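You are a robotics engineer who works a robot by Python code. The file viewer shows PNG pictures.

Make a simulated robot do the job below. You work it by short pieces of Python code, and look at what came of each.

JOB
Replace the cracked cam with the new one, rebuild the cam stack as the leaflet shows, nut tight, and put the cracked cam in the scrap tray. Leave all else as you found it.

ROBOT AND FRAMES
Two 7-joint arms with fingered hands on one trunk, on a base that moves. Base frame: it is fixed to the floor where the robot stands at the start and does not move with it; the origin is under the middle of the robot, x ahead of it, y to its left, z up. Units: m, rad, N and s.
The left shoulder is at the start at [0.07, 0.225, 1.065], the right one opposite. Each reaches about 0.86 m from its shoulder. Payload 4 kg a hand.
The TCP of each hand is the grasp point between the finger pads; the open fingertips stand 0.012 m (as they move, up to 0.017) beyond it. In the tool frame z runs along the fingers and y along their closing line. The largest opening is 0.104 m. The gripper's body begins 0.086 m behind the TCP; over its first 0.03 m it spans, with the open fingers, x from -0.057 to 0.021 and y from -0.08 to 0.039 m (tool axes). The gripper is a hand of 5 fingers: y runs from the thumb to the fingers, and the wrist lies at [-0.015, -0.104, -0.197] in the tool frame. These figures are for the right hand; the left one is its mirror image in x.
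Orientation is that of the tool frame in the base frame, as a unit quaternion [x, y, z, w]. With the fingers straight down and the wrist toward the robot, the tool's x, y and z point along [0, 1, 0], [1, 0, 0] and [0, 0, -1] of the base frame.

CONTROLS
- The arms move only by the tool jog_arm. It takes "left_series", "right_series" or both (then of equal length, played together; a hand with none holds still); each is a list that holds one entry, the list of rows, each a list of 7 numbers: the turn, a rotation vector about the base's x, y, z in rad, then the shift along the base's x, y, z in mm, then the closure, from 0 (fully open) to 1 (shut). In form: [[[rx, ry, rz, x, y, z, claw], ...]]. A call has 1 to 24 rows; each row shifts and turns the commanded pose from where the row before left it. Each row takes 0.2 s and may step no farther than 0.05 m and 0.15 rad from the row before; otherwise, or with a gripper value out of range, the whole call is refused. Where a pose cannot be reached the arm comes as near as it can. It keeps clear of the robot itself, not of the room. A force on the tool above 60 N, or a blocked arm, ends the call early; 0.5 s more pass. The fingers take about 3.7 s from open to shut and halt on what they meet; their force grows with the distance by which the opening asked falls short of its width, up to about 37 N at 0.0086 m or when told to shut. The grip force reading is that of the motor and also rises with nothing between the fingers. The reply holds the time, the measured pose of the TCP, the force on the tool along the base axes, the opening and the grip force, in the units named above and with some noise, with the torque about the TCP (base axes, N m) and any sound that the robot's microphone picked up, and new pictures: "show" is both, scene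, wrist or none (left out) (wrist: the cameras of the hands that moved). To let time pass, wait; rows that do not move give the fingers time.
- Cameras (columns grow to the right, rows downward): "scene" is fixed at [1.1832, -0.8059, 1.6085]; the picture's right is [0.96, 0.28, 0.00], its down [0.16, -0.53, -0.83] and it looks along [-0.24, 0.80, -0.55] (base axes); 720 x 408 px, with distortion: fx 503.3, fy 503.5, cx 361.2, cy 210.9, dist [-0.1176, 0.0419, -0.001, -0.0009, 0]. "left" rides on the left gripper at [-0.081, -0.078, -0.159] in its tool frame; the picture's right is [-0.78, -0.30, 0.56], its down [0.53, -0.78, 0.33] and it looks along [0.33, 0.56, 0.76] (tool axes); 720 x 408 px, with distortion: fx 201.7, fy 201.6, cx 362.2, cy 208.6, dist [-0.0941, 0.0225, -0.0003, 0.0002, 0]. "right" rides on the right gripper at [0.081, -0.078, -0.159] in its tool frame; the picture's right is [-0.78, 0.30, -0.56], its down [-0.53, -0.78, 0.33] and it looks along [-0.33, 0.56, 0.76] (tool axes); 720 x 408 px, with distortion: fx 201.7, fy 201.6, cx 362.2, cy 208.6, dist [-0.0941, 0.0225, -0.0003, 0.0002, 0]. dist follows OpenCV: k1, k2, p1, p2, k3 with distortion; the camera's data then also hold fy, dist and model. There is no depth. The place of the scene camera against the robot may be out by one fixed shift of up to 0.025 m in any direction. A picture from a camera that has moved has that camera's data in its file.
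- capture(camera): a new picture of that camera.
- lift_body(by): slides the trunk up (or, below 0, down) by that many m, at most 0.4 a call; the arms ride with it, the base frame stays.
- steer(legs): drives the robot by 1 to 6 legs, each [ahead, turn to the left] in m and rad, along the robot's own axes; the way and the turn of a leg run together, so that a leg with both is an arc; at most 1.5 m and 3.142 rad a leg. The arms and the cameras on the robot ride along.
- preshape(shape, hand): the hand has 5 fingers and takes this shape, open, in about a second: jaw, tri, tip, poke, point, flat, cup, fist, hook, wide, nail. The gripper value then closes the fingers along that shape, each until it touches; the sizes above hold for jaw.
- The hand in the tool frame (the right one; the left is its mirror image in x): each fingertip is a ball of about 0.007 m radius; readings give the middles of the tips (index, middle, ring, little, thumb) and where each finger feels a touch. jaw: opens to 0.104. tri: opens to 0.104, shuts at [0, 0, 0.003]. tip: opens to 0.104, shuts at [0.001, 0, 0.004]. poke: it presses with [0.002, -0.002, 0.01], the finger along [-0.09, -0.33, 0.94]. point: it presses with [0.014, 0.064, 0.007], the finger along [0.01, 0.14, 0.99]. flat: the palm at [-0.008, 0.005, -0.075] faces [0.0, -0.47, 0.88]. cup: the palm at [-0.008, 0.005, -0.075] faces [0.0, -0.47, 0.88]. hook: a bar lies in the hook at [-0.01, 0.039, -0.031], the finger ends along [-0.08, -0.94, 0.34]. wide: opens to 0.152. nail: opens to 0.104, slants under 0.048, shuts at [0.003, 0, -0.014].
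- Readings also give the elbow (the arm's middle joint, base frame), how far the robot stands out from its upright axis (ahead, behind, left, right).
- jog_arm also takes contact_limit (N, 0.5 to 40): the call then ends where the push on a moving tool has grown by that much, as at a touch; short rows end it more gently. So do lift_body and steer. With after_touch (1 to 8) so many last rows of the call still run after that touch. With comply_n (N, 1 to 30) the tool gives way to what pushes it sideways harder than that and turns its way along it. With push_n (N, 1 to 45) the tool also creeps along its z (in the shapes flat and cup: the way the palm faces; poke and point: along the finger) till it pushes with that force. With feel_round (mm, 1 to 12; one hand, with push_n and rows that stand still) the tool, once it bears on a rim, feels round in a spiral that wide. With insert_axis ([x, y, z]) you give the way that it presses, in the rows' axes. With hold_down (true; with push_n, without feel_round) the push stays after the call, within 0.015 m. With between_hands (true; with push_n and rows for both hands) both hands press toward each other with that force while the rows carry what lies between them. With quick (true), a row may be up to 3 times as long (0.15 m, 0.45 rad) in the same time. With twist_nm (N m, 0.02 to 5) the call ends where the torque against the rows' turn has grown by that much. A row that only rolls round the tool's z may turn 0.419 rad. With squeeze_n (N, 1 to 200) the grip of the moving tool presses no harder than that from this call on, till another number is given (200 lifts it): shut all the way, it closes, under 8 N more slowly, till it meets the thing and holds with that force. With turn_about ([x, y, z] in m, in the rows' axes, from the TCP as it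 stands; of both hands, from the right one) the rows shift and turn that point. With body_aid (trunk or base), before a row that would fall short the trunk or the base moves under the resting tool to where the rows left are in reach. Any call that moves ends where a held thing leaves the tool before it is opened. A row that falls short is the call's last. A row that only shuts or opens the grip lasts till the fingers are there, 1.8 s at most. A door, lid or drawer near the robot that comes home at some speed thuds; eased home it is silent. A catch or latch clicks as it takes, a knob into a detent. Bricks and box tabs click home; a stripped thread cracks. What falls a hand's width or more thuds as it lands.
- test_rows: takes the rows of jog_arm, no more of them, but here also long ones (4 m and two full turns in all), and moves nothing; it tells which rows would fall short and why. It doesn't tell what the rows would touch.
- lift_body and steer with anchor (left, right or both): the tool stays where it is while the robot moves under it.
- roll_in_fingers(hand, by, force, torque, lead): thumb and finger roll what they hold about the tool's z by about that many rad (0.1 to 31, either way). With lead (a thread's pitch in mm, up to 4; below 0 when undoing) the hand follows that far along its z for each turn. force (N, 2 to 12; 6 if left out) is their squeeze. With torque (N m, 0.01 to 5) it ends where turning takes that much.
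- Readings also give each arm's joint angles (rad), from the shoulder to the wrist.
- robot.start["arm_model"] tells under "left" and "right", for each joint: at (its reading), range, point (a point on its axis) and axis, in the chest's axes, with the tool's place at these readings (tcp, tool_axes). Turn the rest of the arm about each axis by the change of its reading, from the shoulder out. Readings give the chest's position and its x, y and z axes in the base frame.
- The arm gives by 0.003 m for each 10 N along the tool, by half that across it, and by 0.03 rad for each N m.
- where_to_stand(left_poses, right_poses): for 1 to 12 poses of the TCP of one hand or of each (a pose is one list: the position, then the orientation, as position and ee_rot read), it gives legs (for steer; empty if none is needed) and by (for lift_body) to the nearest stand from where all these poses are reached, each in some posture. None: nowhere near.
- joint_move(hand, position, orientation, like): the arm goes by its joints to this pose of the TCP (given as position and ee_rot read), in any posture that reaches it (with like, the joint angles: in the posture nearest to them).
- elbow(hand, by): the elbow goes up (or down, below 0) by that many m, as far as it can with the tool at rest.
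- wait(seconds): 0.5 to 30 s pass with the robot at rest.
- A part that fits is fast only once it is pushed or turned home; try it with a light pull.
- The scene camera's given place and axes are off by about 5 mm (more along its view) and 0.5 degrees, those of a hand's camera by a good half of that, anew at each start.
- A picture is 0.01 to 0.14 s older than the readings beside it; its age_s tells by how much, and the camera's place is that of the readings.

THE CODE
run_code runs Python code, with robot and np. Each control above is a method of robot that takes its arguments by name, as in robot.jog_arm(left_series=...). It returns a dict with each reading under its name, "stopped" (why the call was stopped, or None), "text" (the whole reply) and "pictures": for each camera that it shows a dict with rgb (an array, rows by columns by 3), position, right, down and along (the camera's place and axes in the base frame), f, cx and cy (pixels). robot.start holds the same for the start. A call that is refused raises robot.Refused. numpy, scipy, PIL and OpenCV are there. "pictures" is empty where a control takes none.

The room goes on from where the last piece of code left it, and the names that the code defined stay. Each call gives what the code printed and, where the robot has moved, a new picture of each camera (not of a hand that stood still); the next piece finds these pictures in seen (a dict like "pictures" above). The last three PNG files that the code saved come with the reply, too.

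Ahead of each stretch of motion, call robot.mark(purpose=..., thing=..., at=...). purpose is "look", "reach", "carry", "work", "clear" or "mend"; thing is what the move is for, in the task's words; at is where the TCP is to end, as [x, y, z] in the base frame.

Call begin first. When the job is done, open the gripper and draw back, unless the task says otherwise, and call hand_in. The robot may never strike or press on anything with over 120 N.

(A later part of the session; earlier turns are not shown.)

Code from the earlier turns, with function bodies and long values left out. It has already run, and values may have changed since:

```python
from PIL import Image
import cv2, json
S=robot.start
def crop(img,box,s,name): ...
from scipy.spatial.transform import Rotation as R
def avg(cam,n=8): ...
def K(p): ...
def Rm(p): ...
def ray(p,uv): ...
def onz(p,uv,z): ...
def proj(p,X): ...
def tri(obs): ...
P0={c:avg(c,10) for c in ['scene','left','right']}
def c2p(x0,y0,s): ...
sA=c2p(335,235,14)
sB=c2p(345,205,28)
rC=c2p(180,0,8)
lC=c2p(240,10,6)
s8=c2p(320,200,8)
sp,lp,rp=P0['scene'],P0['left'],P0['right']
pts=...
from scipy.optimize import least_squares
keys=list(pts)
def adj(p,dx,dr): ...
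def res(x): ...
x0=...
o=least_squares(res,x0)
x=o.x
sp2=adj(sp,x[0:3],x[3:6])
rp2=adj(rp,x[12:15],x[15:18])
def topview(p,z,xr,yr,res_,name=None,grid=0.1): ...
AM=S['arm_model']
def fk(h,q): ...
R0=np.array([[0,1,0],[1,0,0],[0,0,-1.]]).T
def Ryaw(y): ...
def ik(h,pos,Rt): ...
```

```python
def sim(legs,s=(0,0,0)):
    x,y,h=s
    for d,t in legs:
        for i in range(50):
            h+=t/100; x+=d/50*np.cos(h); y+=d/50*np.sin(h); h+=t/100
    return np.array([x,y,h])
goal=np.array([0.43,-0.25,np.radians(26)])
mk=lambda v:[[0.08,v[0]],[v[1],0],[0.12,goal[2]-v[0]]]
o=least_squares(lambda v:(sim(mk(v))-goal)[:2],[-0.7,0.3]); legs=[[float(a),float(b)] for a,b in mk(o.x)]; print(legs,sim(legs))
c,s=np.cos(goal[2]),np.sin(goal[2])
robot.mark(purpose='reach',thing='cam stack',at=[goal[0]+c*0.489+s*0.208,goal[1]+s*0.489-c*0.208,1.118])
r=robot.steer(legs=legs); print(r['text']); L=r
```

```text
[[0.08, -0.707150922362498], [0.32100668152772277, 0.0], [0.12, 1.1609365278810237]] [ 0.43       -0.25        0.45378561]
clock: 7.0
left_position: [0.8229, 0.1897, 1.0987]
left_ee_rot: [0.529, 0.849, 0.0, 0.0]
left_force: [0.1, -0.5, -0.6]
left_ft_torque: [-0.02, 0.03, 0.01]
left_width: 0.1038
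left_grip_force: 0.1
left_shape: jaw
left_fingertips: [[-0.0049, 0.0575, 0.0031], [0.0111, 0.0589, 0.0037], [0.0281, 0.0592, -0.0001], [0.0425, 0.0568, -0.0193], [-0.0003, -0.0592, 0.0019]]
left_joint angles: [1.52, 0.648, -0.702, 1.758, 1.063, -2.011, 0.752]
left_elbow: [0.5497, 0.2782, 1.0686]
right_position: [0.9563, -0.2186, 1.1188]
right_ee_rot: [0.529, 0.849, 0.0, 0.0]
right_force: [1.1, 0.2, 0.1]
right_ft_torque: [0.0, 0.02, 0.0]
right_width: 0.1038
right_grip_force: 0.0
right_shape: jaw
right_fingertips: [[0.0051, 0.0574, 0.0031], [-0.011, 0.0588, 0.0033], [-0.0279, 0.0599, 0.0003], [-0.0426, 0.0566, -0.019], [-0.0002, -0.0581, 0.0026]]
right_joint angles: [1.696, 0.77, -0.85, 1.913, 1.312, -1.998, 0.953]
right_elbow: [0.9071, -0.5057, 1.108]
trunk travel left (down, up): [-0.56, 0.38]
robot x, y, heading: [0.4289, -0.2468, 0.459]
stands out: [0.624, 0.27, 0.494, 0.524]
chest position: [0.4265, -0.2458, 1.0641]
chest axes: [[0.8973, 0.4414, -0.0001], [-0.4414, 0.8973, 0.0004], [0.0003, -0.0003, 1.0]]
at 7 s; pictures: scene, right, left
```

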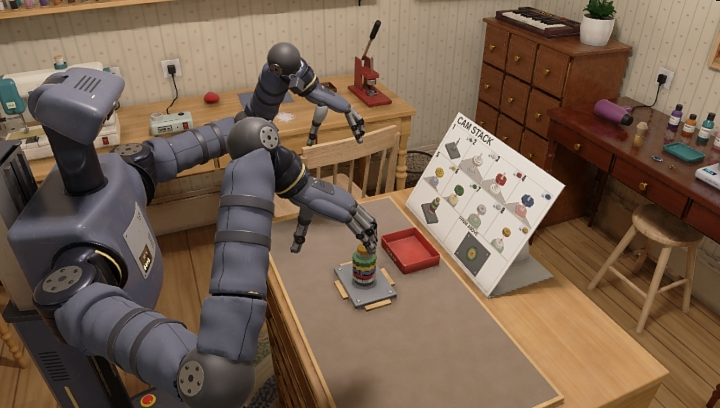

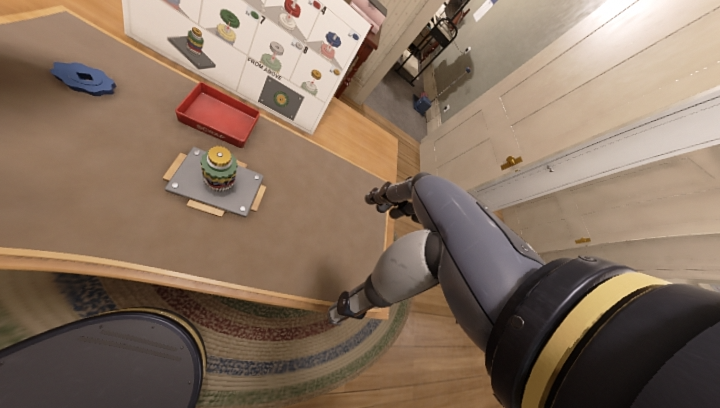

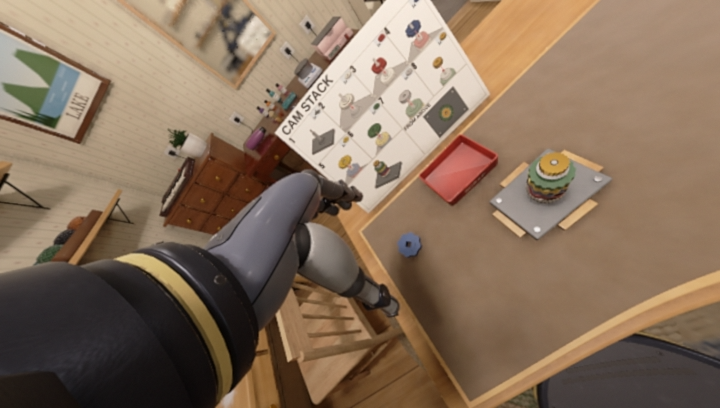

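```python
P1={c:avg(c,8) for c in ['left','right']}
crop(P1['right']['rgb'],(155,130,275,225),11,'a.png')
crop(P1['left']['rgb'],(485,140,620,245),10,'b.png')
crop(P1['right']['rgb'],(40,0,380,150),4,'c.png')
for c in P1: print({a:b for a,b in P1[c].items() if a not in('rgb','avg','ims')})
print([robot.capture(camera='right')['pictures']['right']['position'] for i in range(4)])
```

```text
{'position': array([0.7886, 0.0832, 1.2592]), 'right': array([ 0.0769, -0.8279, -0.5556]), 'down': array([-0.9331,  0.1366, -0.3327]), 'along': array([ 0.3514,  0.5439, -0.762 ]), 'f': 201.7, 'cx': 362.2, 'cy': 208.6, 'fy': 201.6, 'dist': array([-0.0941,  0.0225, -0.0003,  0.0002,  0.    ]), 'model': 'radial', 'age_s': 0.028}
{'position': array([ 0.8529, -0.1804,  1.2782]), 'right': array([ 0.6088, -0.5651,  0.5569]), 'down': array([-0.462 , -0.8232, -0.3302]), 'along': array([ 0.645 , -0.0562, -0.7621]), 'f': 201.7, 'cx': 362.2, 'cy': 208.6, 'fy': 201.6, 'dist': array([-0.0941,  0.0225, -0.0003,  0.0002,  0.    ]), 'model': 'radial', 'age_s': 0.025}
[array([ 0.8529, -0.1804,  1.2782]), array([ 0.8529, -0.1804,  1.2782]), array([ 0.8529, -0.1804,  1.2782]), array([ 0.8529, -0.1804,  1.2782])]
at 7 s; pictures: a.png, b.png, c.png
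```

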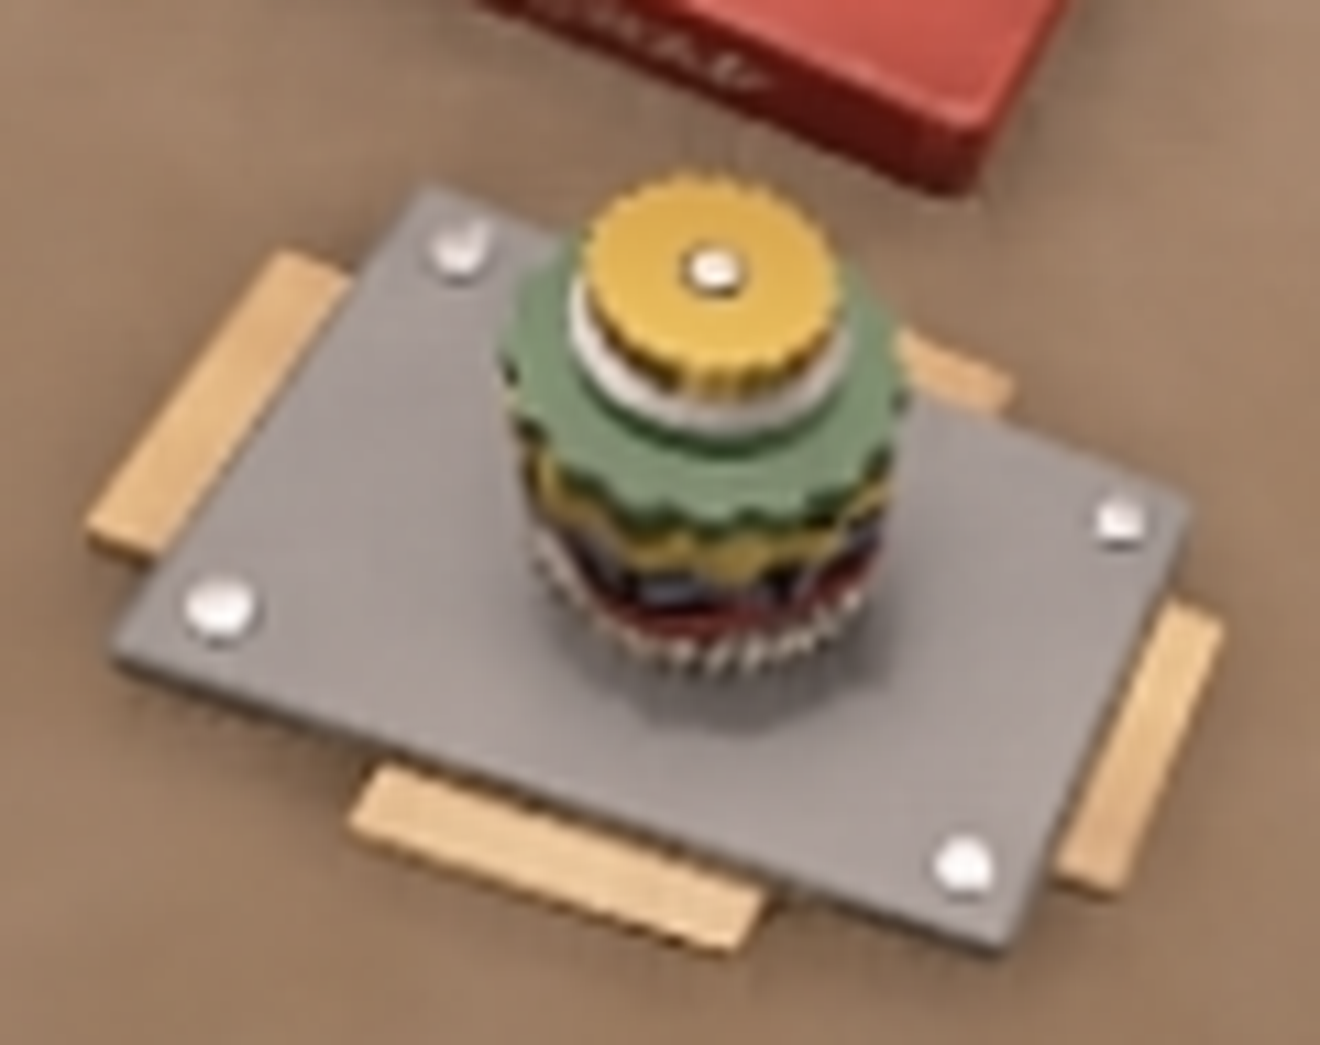

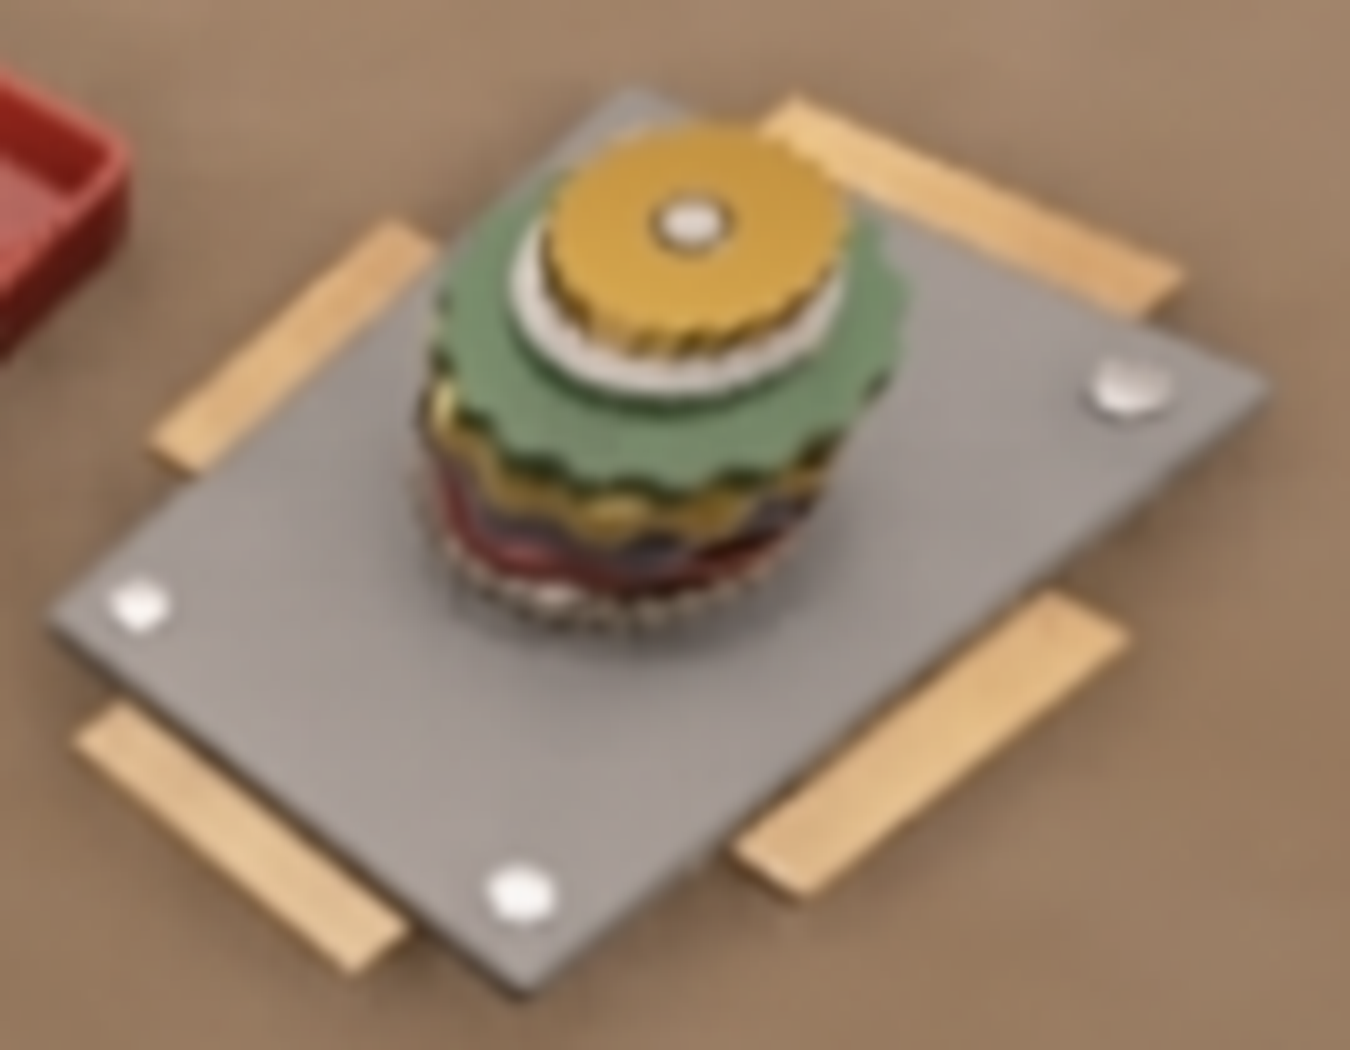

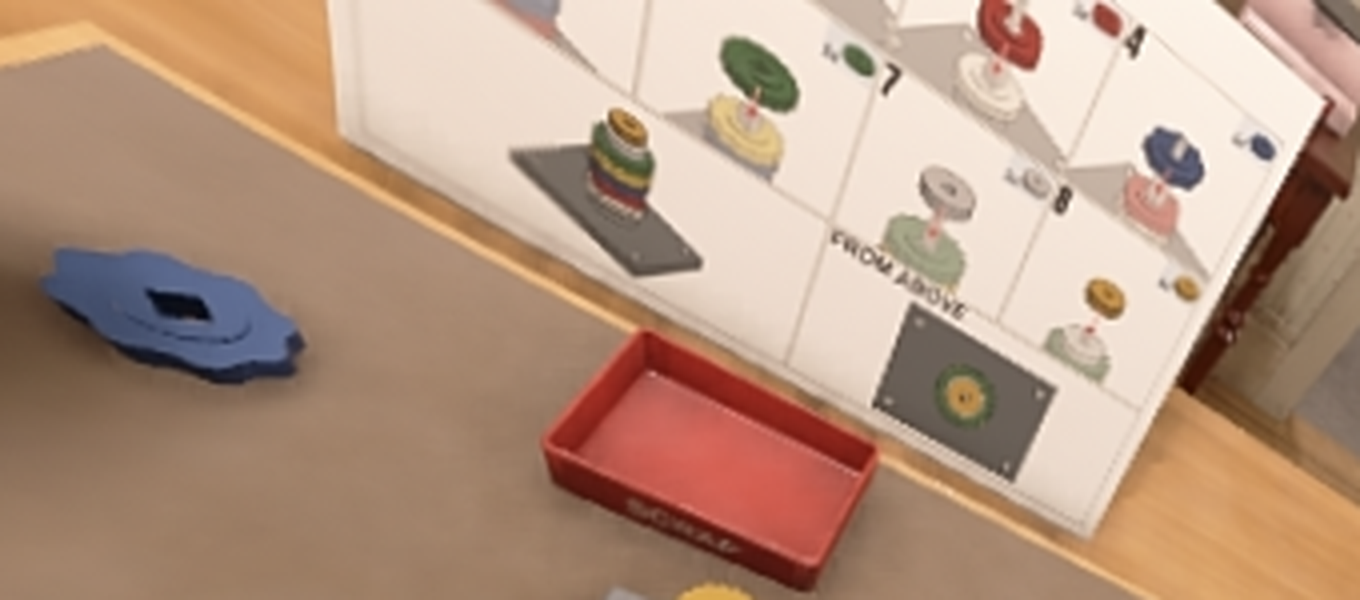

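```python
rA=c2p(155,130,11); lB=c2p(485,140,10); r4=c2p(40,0,4)
views={'s0':('scene',sp),'l0':('left',lp),'r0':('right',rp),'l1':('left',P1['left']),'r1':('right',P1['right'])}
OBS=[]
for k,v in pts.items():
    for n,u in zip(['s0','l0','r0'],v):
        if u is not None and not (k=='screw_far_right' and n=='r0'): OBS.append((n,k,u,0.5))
for k,u in {'nuttop':rA(713,268),'screw_far_left':rA(458,250),'screw_near_left':rA(220,607),'screw_near_right':rA(964,864),'screw_far_right':rA(1120,519),'newcam':r4(178,302),'tray_nl':r4(545,440),'tray_fl':r4(643,332),'tray_fr':r4(878,448),'tray_nr':rA(985,122),'p_nl':rA(108,648),'p_nr':rA(1005,945),'p_fr':rA(1195,500),'p_fl':rA(428,178)}.items(): OBS.append(('r1',k,u,0.6 if k[0]=='t' else 0.35))
for k,u in {'nuttop':lB(692,222),'screw_far_left':lB(140,605),'screw_near_left':lB(521,892),'screw_near_right':lB(1132,386),'p_nl':lB(525,990),'p_nr':lB(1278,380),'p_fr':lB(632,82),'p_fl':lB(44,613),'tray_nr':lB(130,148)}.items(): OBS.append(('l1',k,u,0.6 if k[0]=='t' else 0.35))
for k,u in {'p_nr':sA(292,995),'p_fr':sA(866,826),'p_nl':s8(110,547)}.items(): OBS.append(('s0',k,u,0.4))
def corr(p,m):
    M=Rm(p); return adj(p,M.T@m[:3],M.T@m[3:6])
cams=['scene','left','right']
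def bundle(verbose=True):
    global MT,PT,VW
    ks=sorted({o[1] for o in OBS}); ks=[k for k in ks if sum(o[1]==k for o in OBS)>1]; vs=list(views)
    def un(x):
        mt={c:x[6*i:6*i+6] for i,c in enumerate(cams)}; n=18
        vw={}
        for v in vs:
            c,p=views[v]; p={a:b for a,b in p.items() if a not in('ims','avg')}; vw[v]=adj(corr(p,mt[c]),x[n:n+3],x[n+3:n+6]); n+=6
        return mt,vw,{k:x[n+3*i:n+3*i+3] for i,k in enumerate(ks)}
    byv={v:[o for o in OBS if o[0]==v and o[1] in ks] for v in vs}
    def f(x):
        mt,vw,pt=un(x); r=[]
        for v in vs:
            ob=byv[v]
            if ob: r.append(((proj(vw[v],[pt[o[1]] for o in ob])-np.array([o[2] for o in ob]))/np.array([o[3] for o in ob])[:,None]).ravel())
        r.append(mt['scene']/np.repeat([.015,.007],3))
        for c in cams[1:]: r.append(mt[c]/np.repeat([.0025,.004],3))
        for i,v in enumerate(vs): r.append(x[18+6*i:24+6*i]/np.repeat([.0005,.0012],3))
        return np.concatenate(r)
    x0=np.r_[np.zeros(18+6*len(vs)),np.concatenate([tri([(views[o[0]][1],o[2]) for o in OBS if o[1]==k])[0] for k in ks])]
    o=least_squares(f,x0,x_scale=1e-3); MT,VW,PT=un(o.x)
    if verbose:
        print('cost',o.cost,len(o.fun)-len(x0))
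        for c in cams: print(c,MT[c].round(4))
        for k in ks: print(k,PT[k].round(4))
        print('view dev',o.x[18:18+6*len(vs)].reshape(-1,6).round(4))
bundle()
print(np.mean([PT[k] for k in ['p_nl','p_nr','p_fl','p_fr']],0))
d=PT['p_fl']+PT['p_nl']-PT['p_fr']-PT['p_nr']; print(np.degrees(np.arctan2(d[1],d[0]))-90,np.linalg.norm(d)/2)
```

```text
cost 29.907771744105993 64
scene [ 0.0003  0.0105 -0.025  -0.0009  0.0011  0.004 ]
left [-0.0014  0.0018 -0.0028 -0.0012 -0.0061 -0.0012]
right [-0.001  -0.0013  0.003  -0.003   0.0046 -0.0003]
newcam [0.8745 0.2475 0.8547]
nuttop [ 9.523e-01 -2.000e-04  9.500e-01]
p_fl [0.9483 0.0853 0.8524]
p_fr [ 1.0335 -0.0236  0.8545]
p_nl [0.8708 0.023  0.852 ]
p_nr [ 0.9573 -0.085   0.8544]
screw_far_left [0.9455 0.069  0.8566]
screw_far_right [ 1.018  -0.0221  0.8566]
screw_near_left [0.8864 0.0213 0.8557]
screw_near_right [ 0.9587 -0.0695  0.8566]
tray_fl [1.0246 0.213  0.8706]
tray_fr [1.1042 0.1173 0.8718]
tray_nl [0.9524 0.1546 0.8686]
tray_nr [1.0336 0.0578 0.8695]
view dev [[ 0.     -0.      0.     -0.      0.0001 -0.0001]
 [-0.0001  0.0003  0.      0.0008 -0.0002  0.0005]
 [ 0.0002 -0.0002  0.0001 -0.0005 -0.0004 -0.0011]
 [ 0.0001 -0.0002  0.     -0.0003 -0.0002 -0.0002]
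 [-0.0002  0.0002 -0.0002 -0.0001  0.0004  0.0009]]
[ 9.52476502e-01 -7.24402395e-05  8.53336449e-01]
38.37728301698638 0.1382937085130117
at 7 s; pictures: none, as the robot has not moved
```

```python
CL={'left':0.0,'right':0.0}
def pos(h): return np.array(L[h+'_position'])
def rot(h): return R.from_quat(L[h+'_ee_rot'])
def yawof(Rr): m=Rr.as_matrix(); return np.degrees(np.arctan2(m[1,1],m[0,1]))
def RY(deg): return R.from_matrix(Ryaw(np.radians(deg)))
def show(h):
    r=L; m=rot(h).as_matrix()
    print('t',r['clock'],'stopped:',r['stopped'],'| pos',r[h+'_position'],'yaw %.2f'%yawof(rot(h)),'z',m[:2,2].round(4),'F',r[h+'_force'],'T',r[h+'_ft_torque'],'w',r[h+'_width'],'g',r[h+'_grip_force'],'elbow',r[h+'_elbow'])
    print('   tips',r[h+'_fingertips'])
    for k in r:
        if k not in S: print('   ',k,r[k])
def plan(h,wps,Rt=None,claw=None,step=0.03,n=None,rc=0.02,cl_frac=1.0,cl_from=0.0):
    P=[pos(h)]+[np.array(w,float) for w in wps]
    # rounded corners
    path=[P[0]]
    for i in range(1,len(P)-1):
        a,b,c=P[i-1],P[i],P[i+1]; r1=min(rc,np.linalg.norm(a-b)/2); r2=min(rc,np.linalg.norm(c-b)/2)
        A=b+(a-b)/np.linalg.norm(a-b)*r1; C=b+(c-b)/np.linalg.norm(c-b)*r2
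        for t in np.linspace(0,1,10): path.append((1-t)**2*A+2*t*(1-t)*b+t*t*C)
    path.append(P[-1]); path=np.array(path)
    s=np.r_[0,np.cumsum(np.linalg.norm(np.diff(path,axis=0),axis=1))]
    rv=np.zeros(3) if Rt is None else (Rt*rot(h).inv()).as_rotvec()
    if n is None: n=int(min(24,max(2,np.ceil(1.4*s[-1]/step),np.ceil(1.4*np.linalg.norm(rv)/0.12))))
    t=np.linspace(0,1,n+1); u=0.3*t+0.7*(3*t*t-2*t**3)
    Q=np.stack([np.interp(u*s[-1],s,path[:,j]) for j in range(3)],1)
    c1=CL[h] if claw is None else claw
    rows=[[*(rv*(u[i+1]-u[i])),*((Q[i+1]-Q[i])*1000),CL[h]+(c1-CL[h])*np.clip((t[i+1]-cl_from)/(cl_frac-cl_from),0,1)] for i in range(n)]
    return [[float(v) for v in r] for r in rows]
LOG=[]
def jog(h,rows,quiet=False,**kw):
    global L
    rows=[[float(v) for v in r] for r in rows]
    L=robot.jog_arm(**{h+'_series':[rows]},**kw); CL[h]=rows[-1][6]; LOG.append((h,rows,kw,L))
    if not quiet: show(h)
    return L
def mark(p,t,at): robot.mark(purpose=p,thing=t,at=[float(v) for v in at])
SH=np.array([0.9524,-0.0001]); YAW=38.4
mark('reach','nut',[*SH,0.948])
L=robot.preshape(shape='tip',hand='right'); show('right')
rows=plan('right',[[SH[0],SH[1]-0.02,1.03],[*SH,0.985]],RY(YAW),0.42,rc=0.04,cl_frac=0.8)
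print(robot.test_rows(right_series=[rows])['text'])
jog('right',rows)
```

```text
t 7.9 stopped: None | pos [0.9561, -0.2186, 1.1188] yaw 25.99 z [0. 0.] F [0.3, 0.1, -0.5] T [0.02, -0.02, 0.02] w 0.1031 g 0.1 elbow [0.9071, -0.5057, 1.108]
   tips [[0.0008, 0.0579, 0.0034], [-0.0084, -0.0039, -0.0459], [-0.0251, -0.0073, -0.0524], [-0.0371, -0.009, -0.0572], [-0.0002, -0.0581, 0.0026]]
every row is in reach
right fingertips at the last pose, as now bent (base frame): [[0.997, 0.038, 0.982], [0.955, -0.009, 1.031], [0.962, -0.023, 1.037], [0.968, -0.034, 1.042], [0.906, -0.036, 0.983]]
t 11.0 stopped: None | pos [0.9522, 0.0012, 0.9827] yaw 38.41 z [ 0.0036 -0.0017] F [1.0, 0.1, -0.1] T [-0.01, -0.02, 0.03] w 0.0593 g 0.0 elbow [0.9145, -0.3681, 1.0922]
   tips [[0.0007, 0.037, 0.004], [-0.0093, -0.0038, -0.0469], [-0.0248, -0.0069, -0.055], [-0.036, -0.008, -0.0618], [-0.0009, -0.0387, 0.0027]]
    right joints allow a turn about the tool's z of [1.92, -2.269]
at 11 s; pictures: scene, right
```

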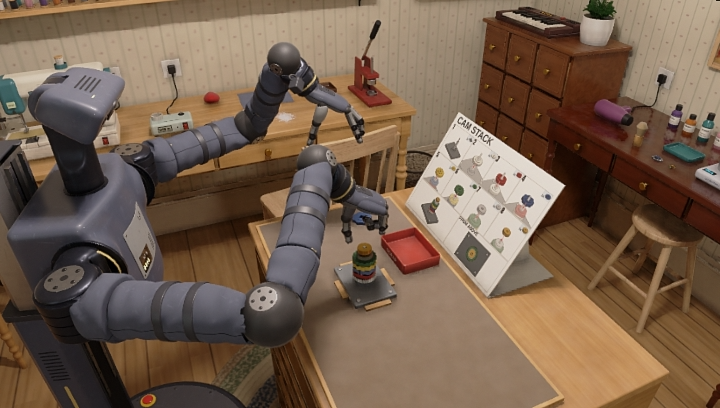

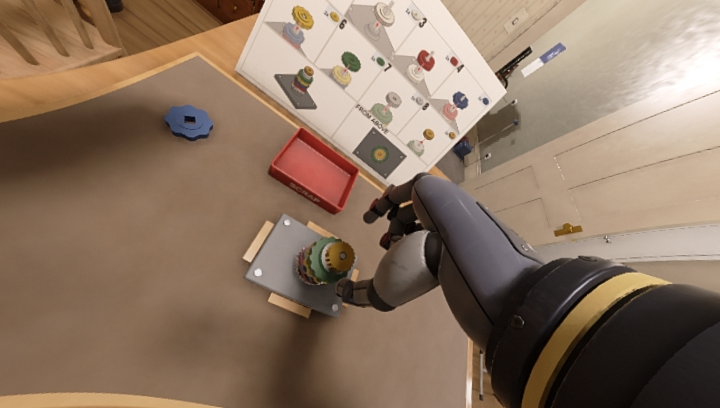

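```python
P2={c:avg(c,8) for c in ['left','right','scene']}
crop(P2['right']['rgb'],(238,200,378,325),9,'a.png')
crop(P2['right']['rgb'],(230,0,510,190),5,'b.png')
crop(P2['right']['rgb'],(155,95,365,220),6,'c.png')
print(L['text'])
```

```text
clock: 11.0
left_position: [0.8228, 0.1901, 1.0987]
left_ee_rot: [0.529, 0.849, 0.0, 0.0]
left_force: [0.3, -1.0, -0.2]
left_ft_torque: [0.01, -0.01, -0.01]
left_width: 0.1038
left_grip_force: 0.0
left_shape: jaw
left_fingertips: [[-0.0049, 0.0575, 0.0031], [0.0111, 0.0589, 0.0037], [0.0281, 0.0592, -0.0001], [0.0425, 0.0568, -0.0193], [-0.0003, -0.0592, 0.0019]]
left_joint angles: [1.52, 0.648, -0.702, 1.758, 1.063, -2.011, 0.75]
left_elbow: [0.5497, 0.2782, 1.0686]
right_position: [0.9522, 0.0012, 0.9827]
right_ee_rot: [0.435, 0.9, 0.0, 0.002]
right_force: [1.0, 0.1, -0.1]
right_ft_torque: [-0.01, -0.02, 0.03]
right_width: 0.0593
right_grip_force: 0.0
right_shape: tip
right_fingertips: [[0.0007, 0.037, 0.004], [-0.0093, -0.0038, -0.0469], [-0.0248, -0.0069, -0.055], [-0.036, -0.008, -0.0618], [-0.0009, -0.0387, 0.0027]]
right_joint angles: [1.642, 0.374, -1.309, 1.651, 1.1, -1.525, 1.016]
right_elbow: [0.9145, -0.3681, 1.0922]
right joints allow a turn about the tool's z of: [1.92, -2.269]
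trunk travel left (down, up): [-0.56, 0.38]
robot x, y, heading: [0.4289, -0.2468, 0.459]
stands out: [0.636, 0.27, 0.495, 0.396]
chest position: [0.4263, -0.2454, 1.064]
chest axes: [[0.8975, 0.441, -0.0002], [-0.441, 0.8975, -0.0001], [0.0001, 0.0002, 1.0]]
at 11 s; pictures: a.png, b.png, c.png
```

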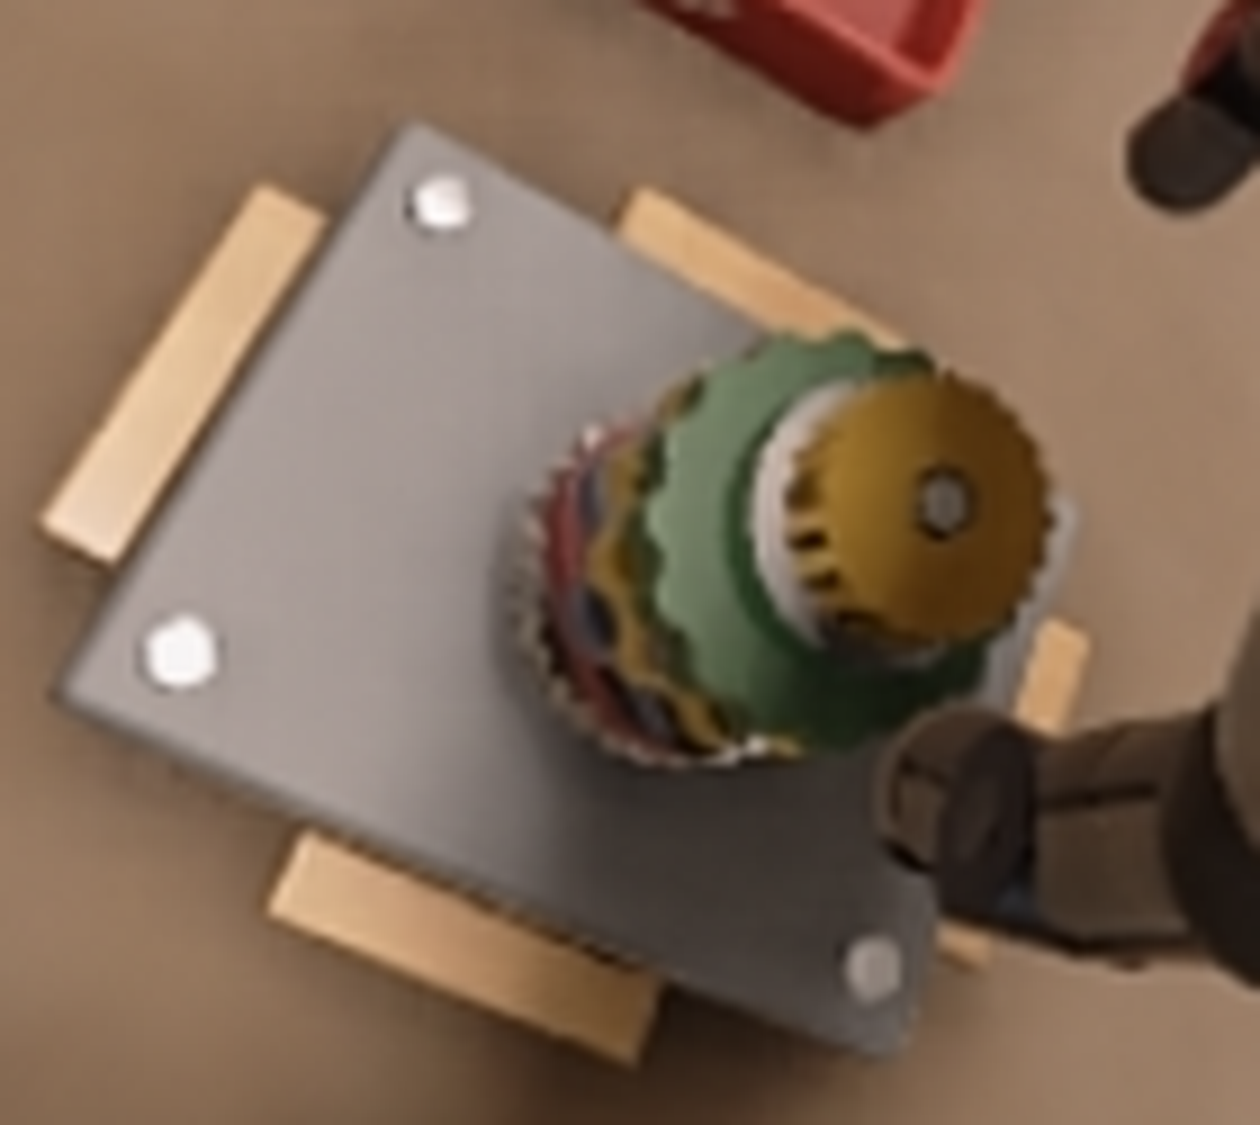

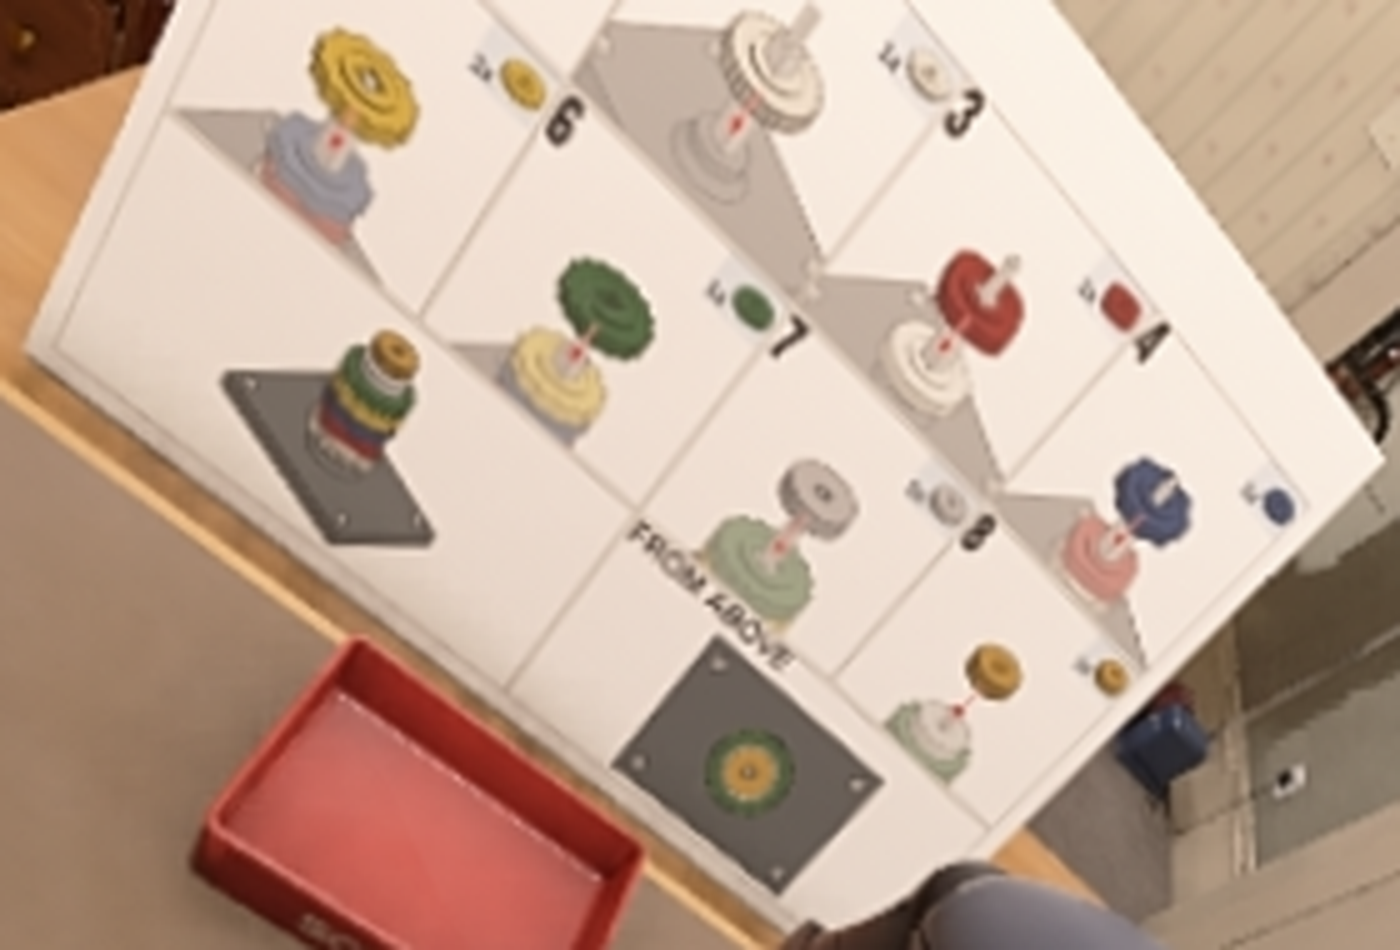

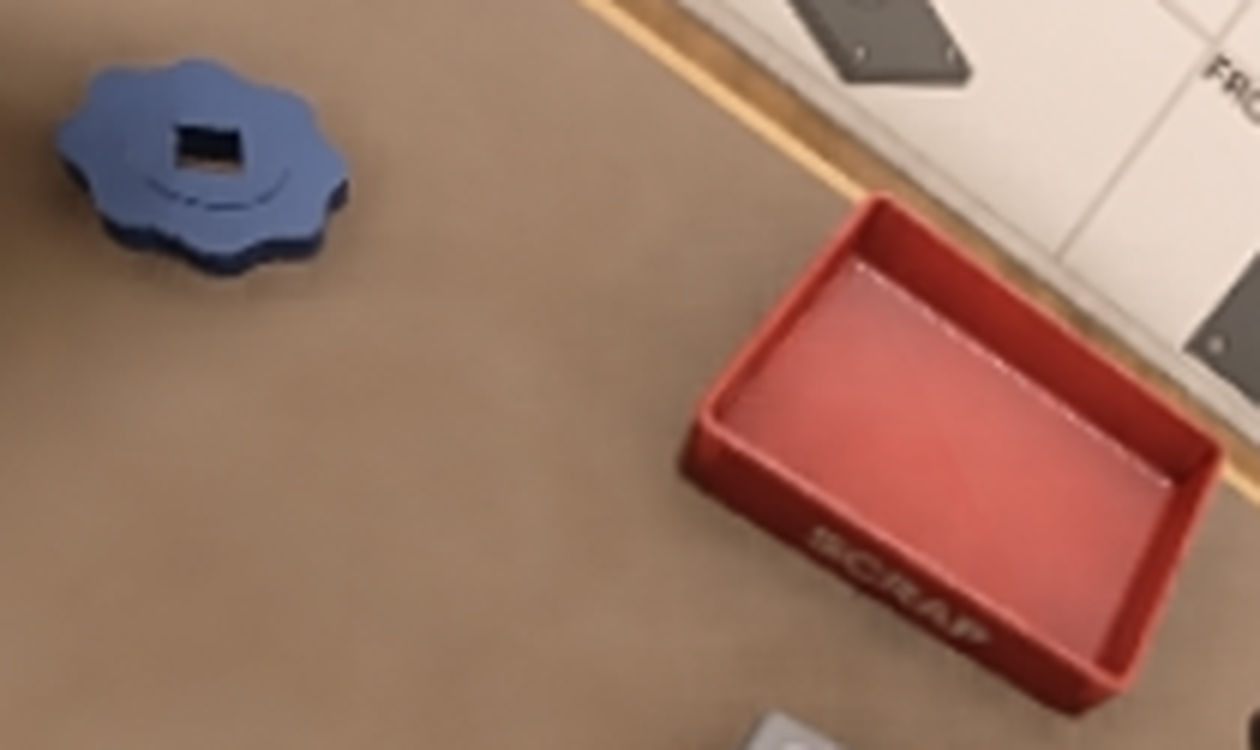

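```python
views['r2']=('right',P2['right']); a9=c2p(238,200,9); c6=c2p(155,95,6)
for k,u in {'nuttop':a9(944,502),'screw_far_left':a9(442,201),'screw_near_left':a9(181,652),'screw_near_right':a9(873,968),'newcam':c6(209,148),'tray_nl':c6(700,415),'tray_fl':c6(876,193),'tray_fr':c6(1222,452),'tray_nr':c6(1125,688),'p_nl':a9(58,692),'p_nr':a9(905,1054),'p_fl':a9(412,115)}.items(): OBS.append(('r2',k,u,0.6 if k[0]=='t' else 0.35))
bundle()
def cal(p,c): return corr({a:b for a,b in p.items() if a!='ims'},MT[c])
def circ(c,z,r,n=60,lobes=0,amp=0,ph=0):
    t=np.linspace(0,2*np.pi,n+1); rr=r+amp*np.cos(lobes*(t-np.radians(ph)))
    return np.stack([c[0]+rr*np.cos(t),c[1]+rr*np.sin(t),np.full(n+1,z)],1)
def over(p,center,half,s,curves=(),name=None):
    u=proj(p,center)[0]; x0=int(u[0]-half); y0=int(u[1]-half)
    im=np.array(Image.fromarray(p['rgb']).crop((x0,y0,x0+2*half,y0+2*half)).resize((2*half*s,2*half*s),Image.LANCZOS))
    cols=[(255,0,255),(0,255,255),(255,255,255),(255,60,60),(80,255,80),(255,255,0)]
    for i,C in enumerate(curves):
        q=(proj(p,C)+.5-[x0,y0])*s
        if len(q)==1: cv2.drawMarker(im,tuple(q[0].round().astype(int).tolist()),cols[i%6],0,12)
        else: cv2.polylines(im,[(q*16).round().astype(np.int32)],False,cols[i%6],1,cv2.LINE_AA,4)
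    if name: Image.fromarray(im).save(name); print(name,'origin',x0,y0,s)
    return im
def tipsw(h): return rot(h).apply(np.array(L[h+'_fingertips']))+pos(h)
def ball(p,c,r=0.007):
    d=c-p['position']; d/=np.linalg.norm(d); a=np.cross(d,[0,0,1]); a/=np.linalg.norm(a); b=np.cross(d,a); t=np.linspace(0,2*np.pi,40)[:,None]
    return c+r*(a*np.cos(t)+b*np.sin(t))
N=PT['nuttop']; z=N[2]
cv=[circ(N,z-.001,.016),circ(N,z-.011,.016),circ(N,z-.016,.018),circ(N,z-.028,.028)]
tw=tipsw('right')
p=cal(P2['scene'],'scene'); over(p,N-[0,0,.01],40,13,cv+[ball(p,tw[0]),ball(p,tw[4])],'a.png')
p=cal(P2['right'],'right'); over(p,N+[0,0,.01],60,9,cv+[ball(p,tw[0]),ball(p,tw[4])],'b.png')
p=VW['r0']; over(p,N-[0,0,.04],24,20,cv,'c.png');
```

```text
cost 35.26393880526381 88
scene [ 0.0002  0.0116 -0.0245 -0.0005  0.0008  0.0036]
left [-0.0009  0.0019 -0.0033 -0.0013 -0.0059 -0.0015]
right [ 0.     -0.0012  0.0038 -0.0034  0.0036 -0.0014]
newcam [0.8741 0.2466 0.8544]
nuttop [ 0.9521 -0.0011  0.9498]
p_fl [0.948  0.0844 0.852 ]
p_fr [ 1.0333 -0.0243  0.8545]
p_nl [0.8706 0.0223 0.8517]
p_nr [ 0.9574 -0.0857  0.8545]
screw_far_left [0.9453 0.0684 0.8563]
screw_far_right [ 1.0178 -0.0228  0.8565]
screw_near_left [0.8861 0.0205 0.8555]
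screw_near_right [ 0.9585 -0.0703  0.8566]
tray_fl [1.0243 0.213  0.8703]
tray_fr [1.1036 0.1167 0.8713]
tray_nl [0.9524 0.1543 0.8683]
tray_nr [1.0333 0.057  0.8693]
view dev [[ 0.     -0.      0.     -0.      0.0001 -0.0001]
 [-0.0001  0.0002  0.0001  0.0007 -0.0002  0.0004]
 [ 0.0002 -0.0003  0.0001 -0.0005 -0.0006 -0.0011]
 [ 0.0001 -0.0002  0.     -0.0002 -0.0002 -0.0001]
 [-0.0004  0.0002 -0.0002 -0.0001  0.001   0.0012]
 [ 0.0003  0.     -0.     -0.0001 -0.0003 -0.0002]]
a.png origin 323 210 13
b.png origin 287 193 9
c.png origin 285 51 20
at 11 s; pictures: a.png, b.png, c.png
```

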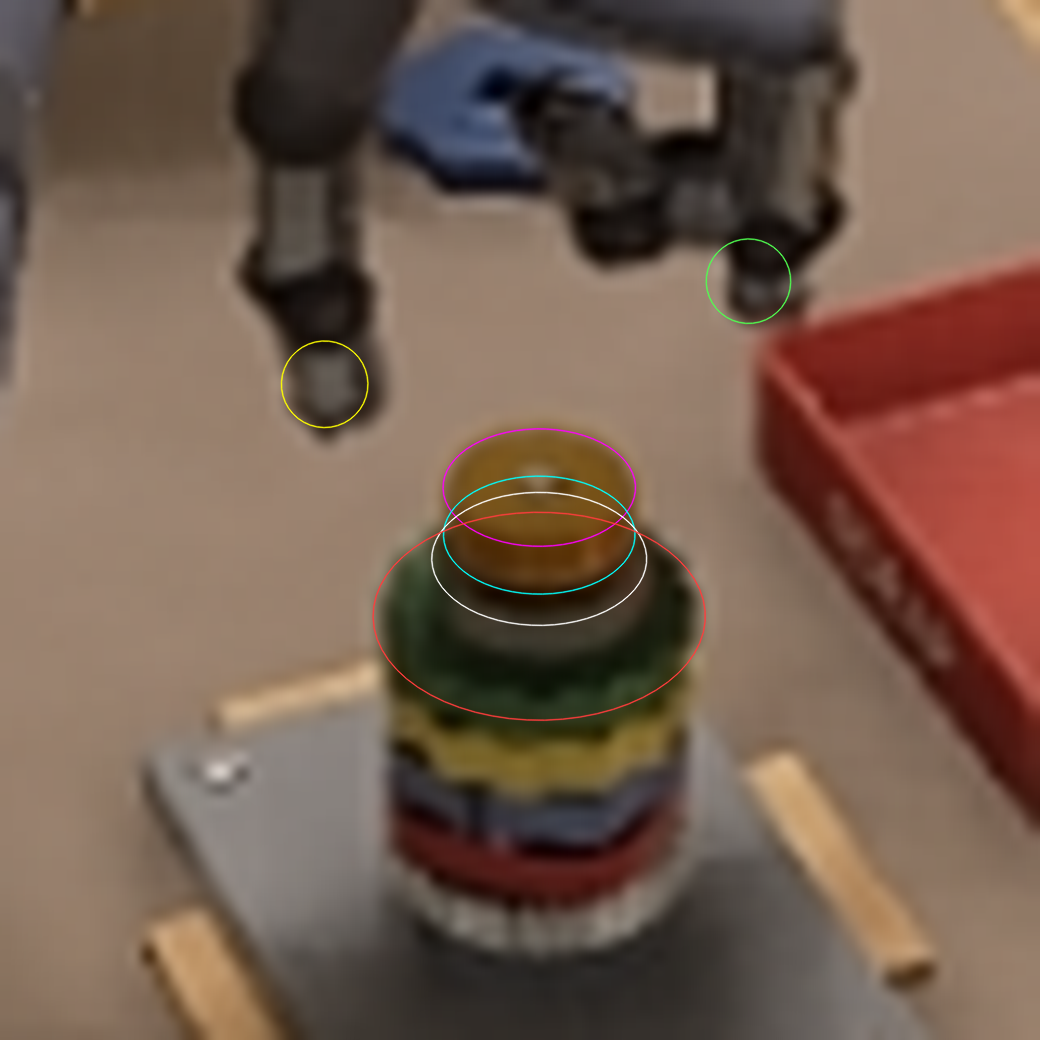

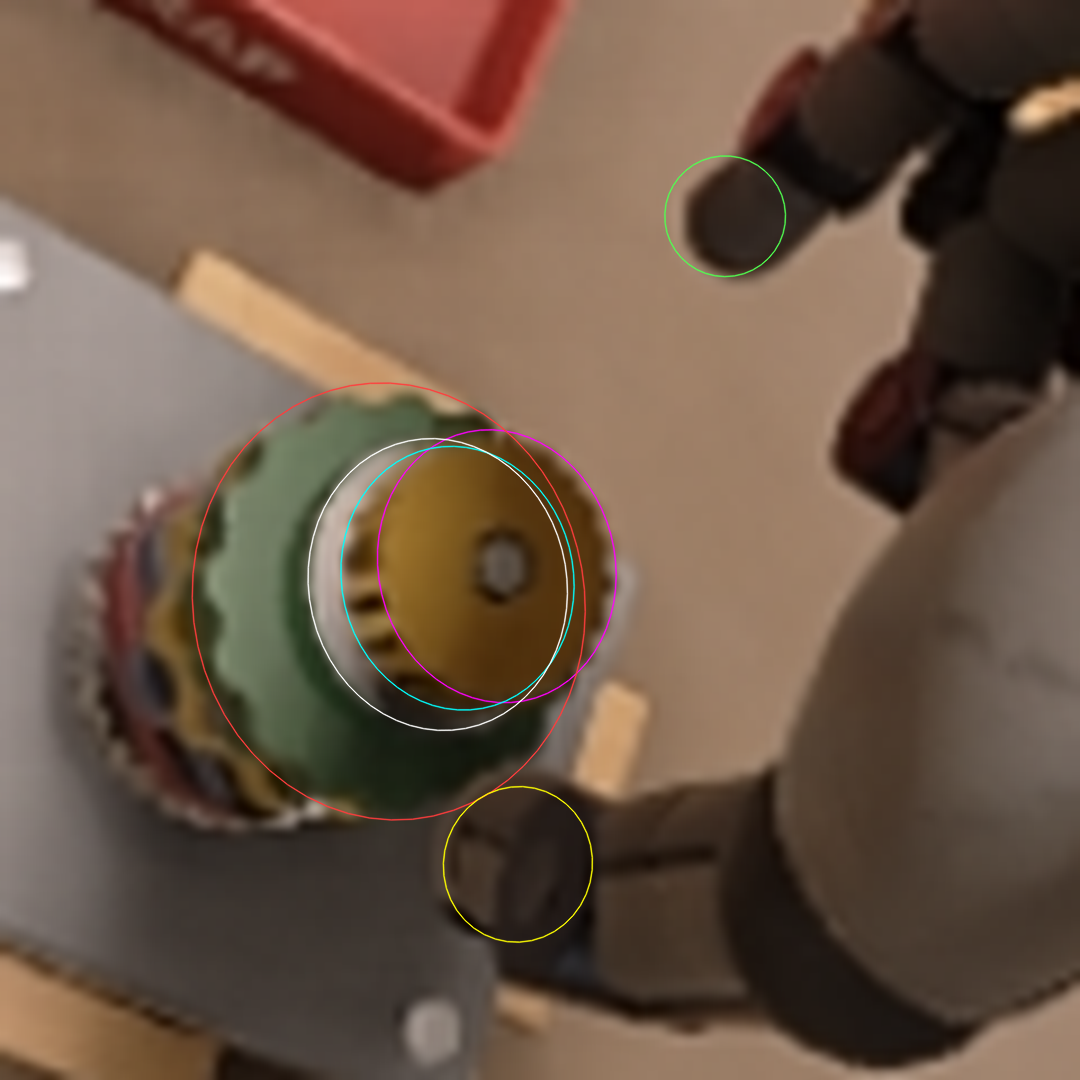

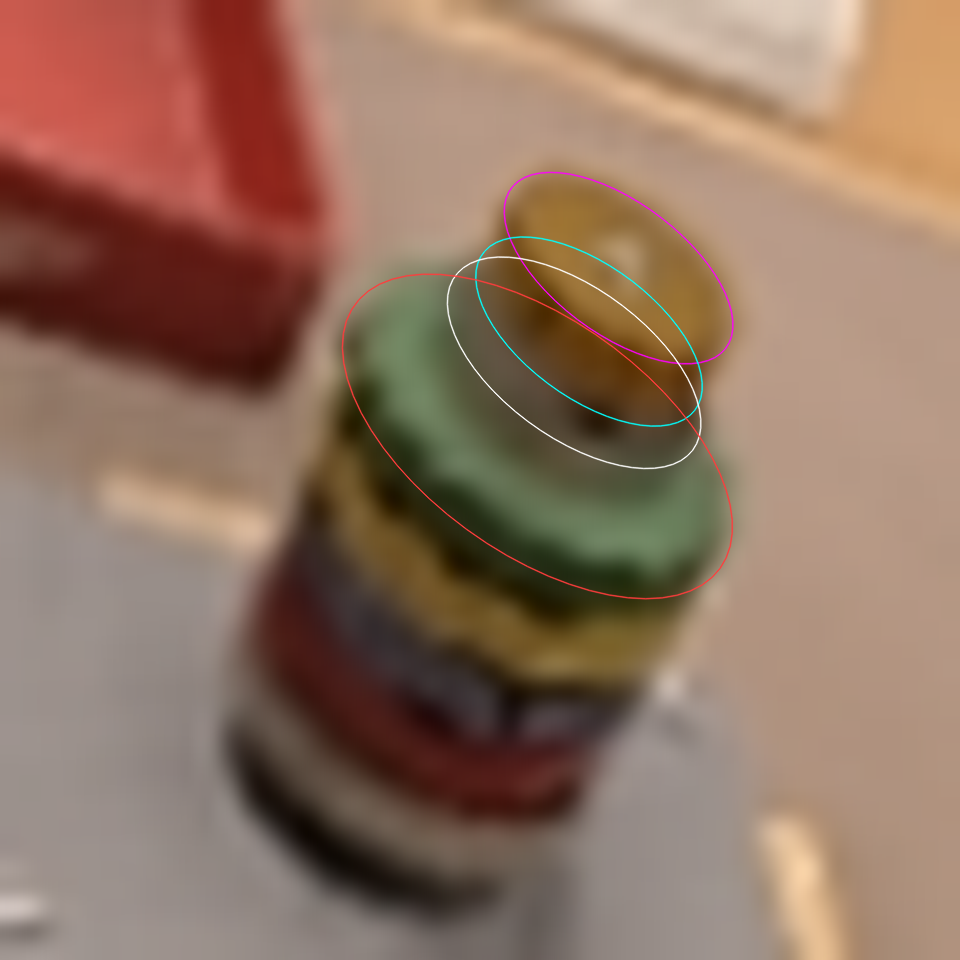

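```python
SH=np.array([0.9518,-0.0010])
def clw(w): return float(np.clip(1-w/0.1035,0,1))
jog('right',plan('right',[[*SH,0.948]],RY(YAW),clw(0.042),n=6))
P3={c:avg(c,4) for c in ['right','scene','left']}
tw=tipsw('right')
p=cal(P3['scene'],'scene'); over(p,N-[0,0,.01],30,15,cv[:2]+[ball(p,tw[0]),ball(p,tw[4])],'a.png')
p=cal(P3['right'],'right'); over(p,N,45,10,cv[:2]+[ball(p,tw[0]),ball(p,tw[4])],'b.png');
```

```text
t 12.6 stopped: None | pos [0.9527, -0.0029, 0.9506] yaw 38.41 z [-0.0045 -0.0001] F [0.4, -0.3, 0.0] T [-0.02, 0.02, 0.0] w 0.0427 g 0.0 elbow [0.9162, -0.3794, 1.0732]
   tips [[-0.0003, 0.0277, 0.0038], [-0.0093, -0.0038, -0.0469], [-0.0253, -0.0066, -0.0556], [-0.036, -0.008, -0.0618], [0.0002, -0.0275, 0.0027]]
    right joints allow a turn about the tool's z of [2.094, -2.269]
a.png origin 333 220 15
b.png origin 311 200 10
at 13 s; pictures: scene, right, a.png, b.png
```

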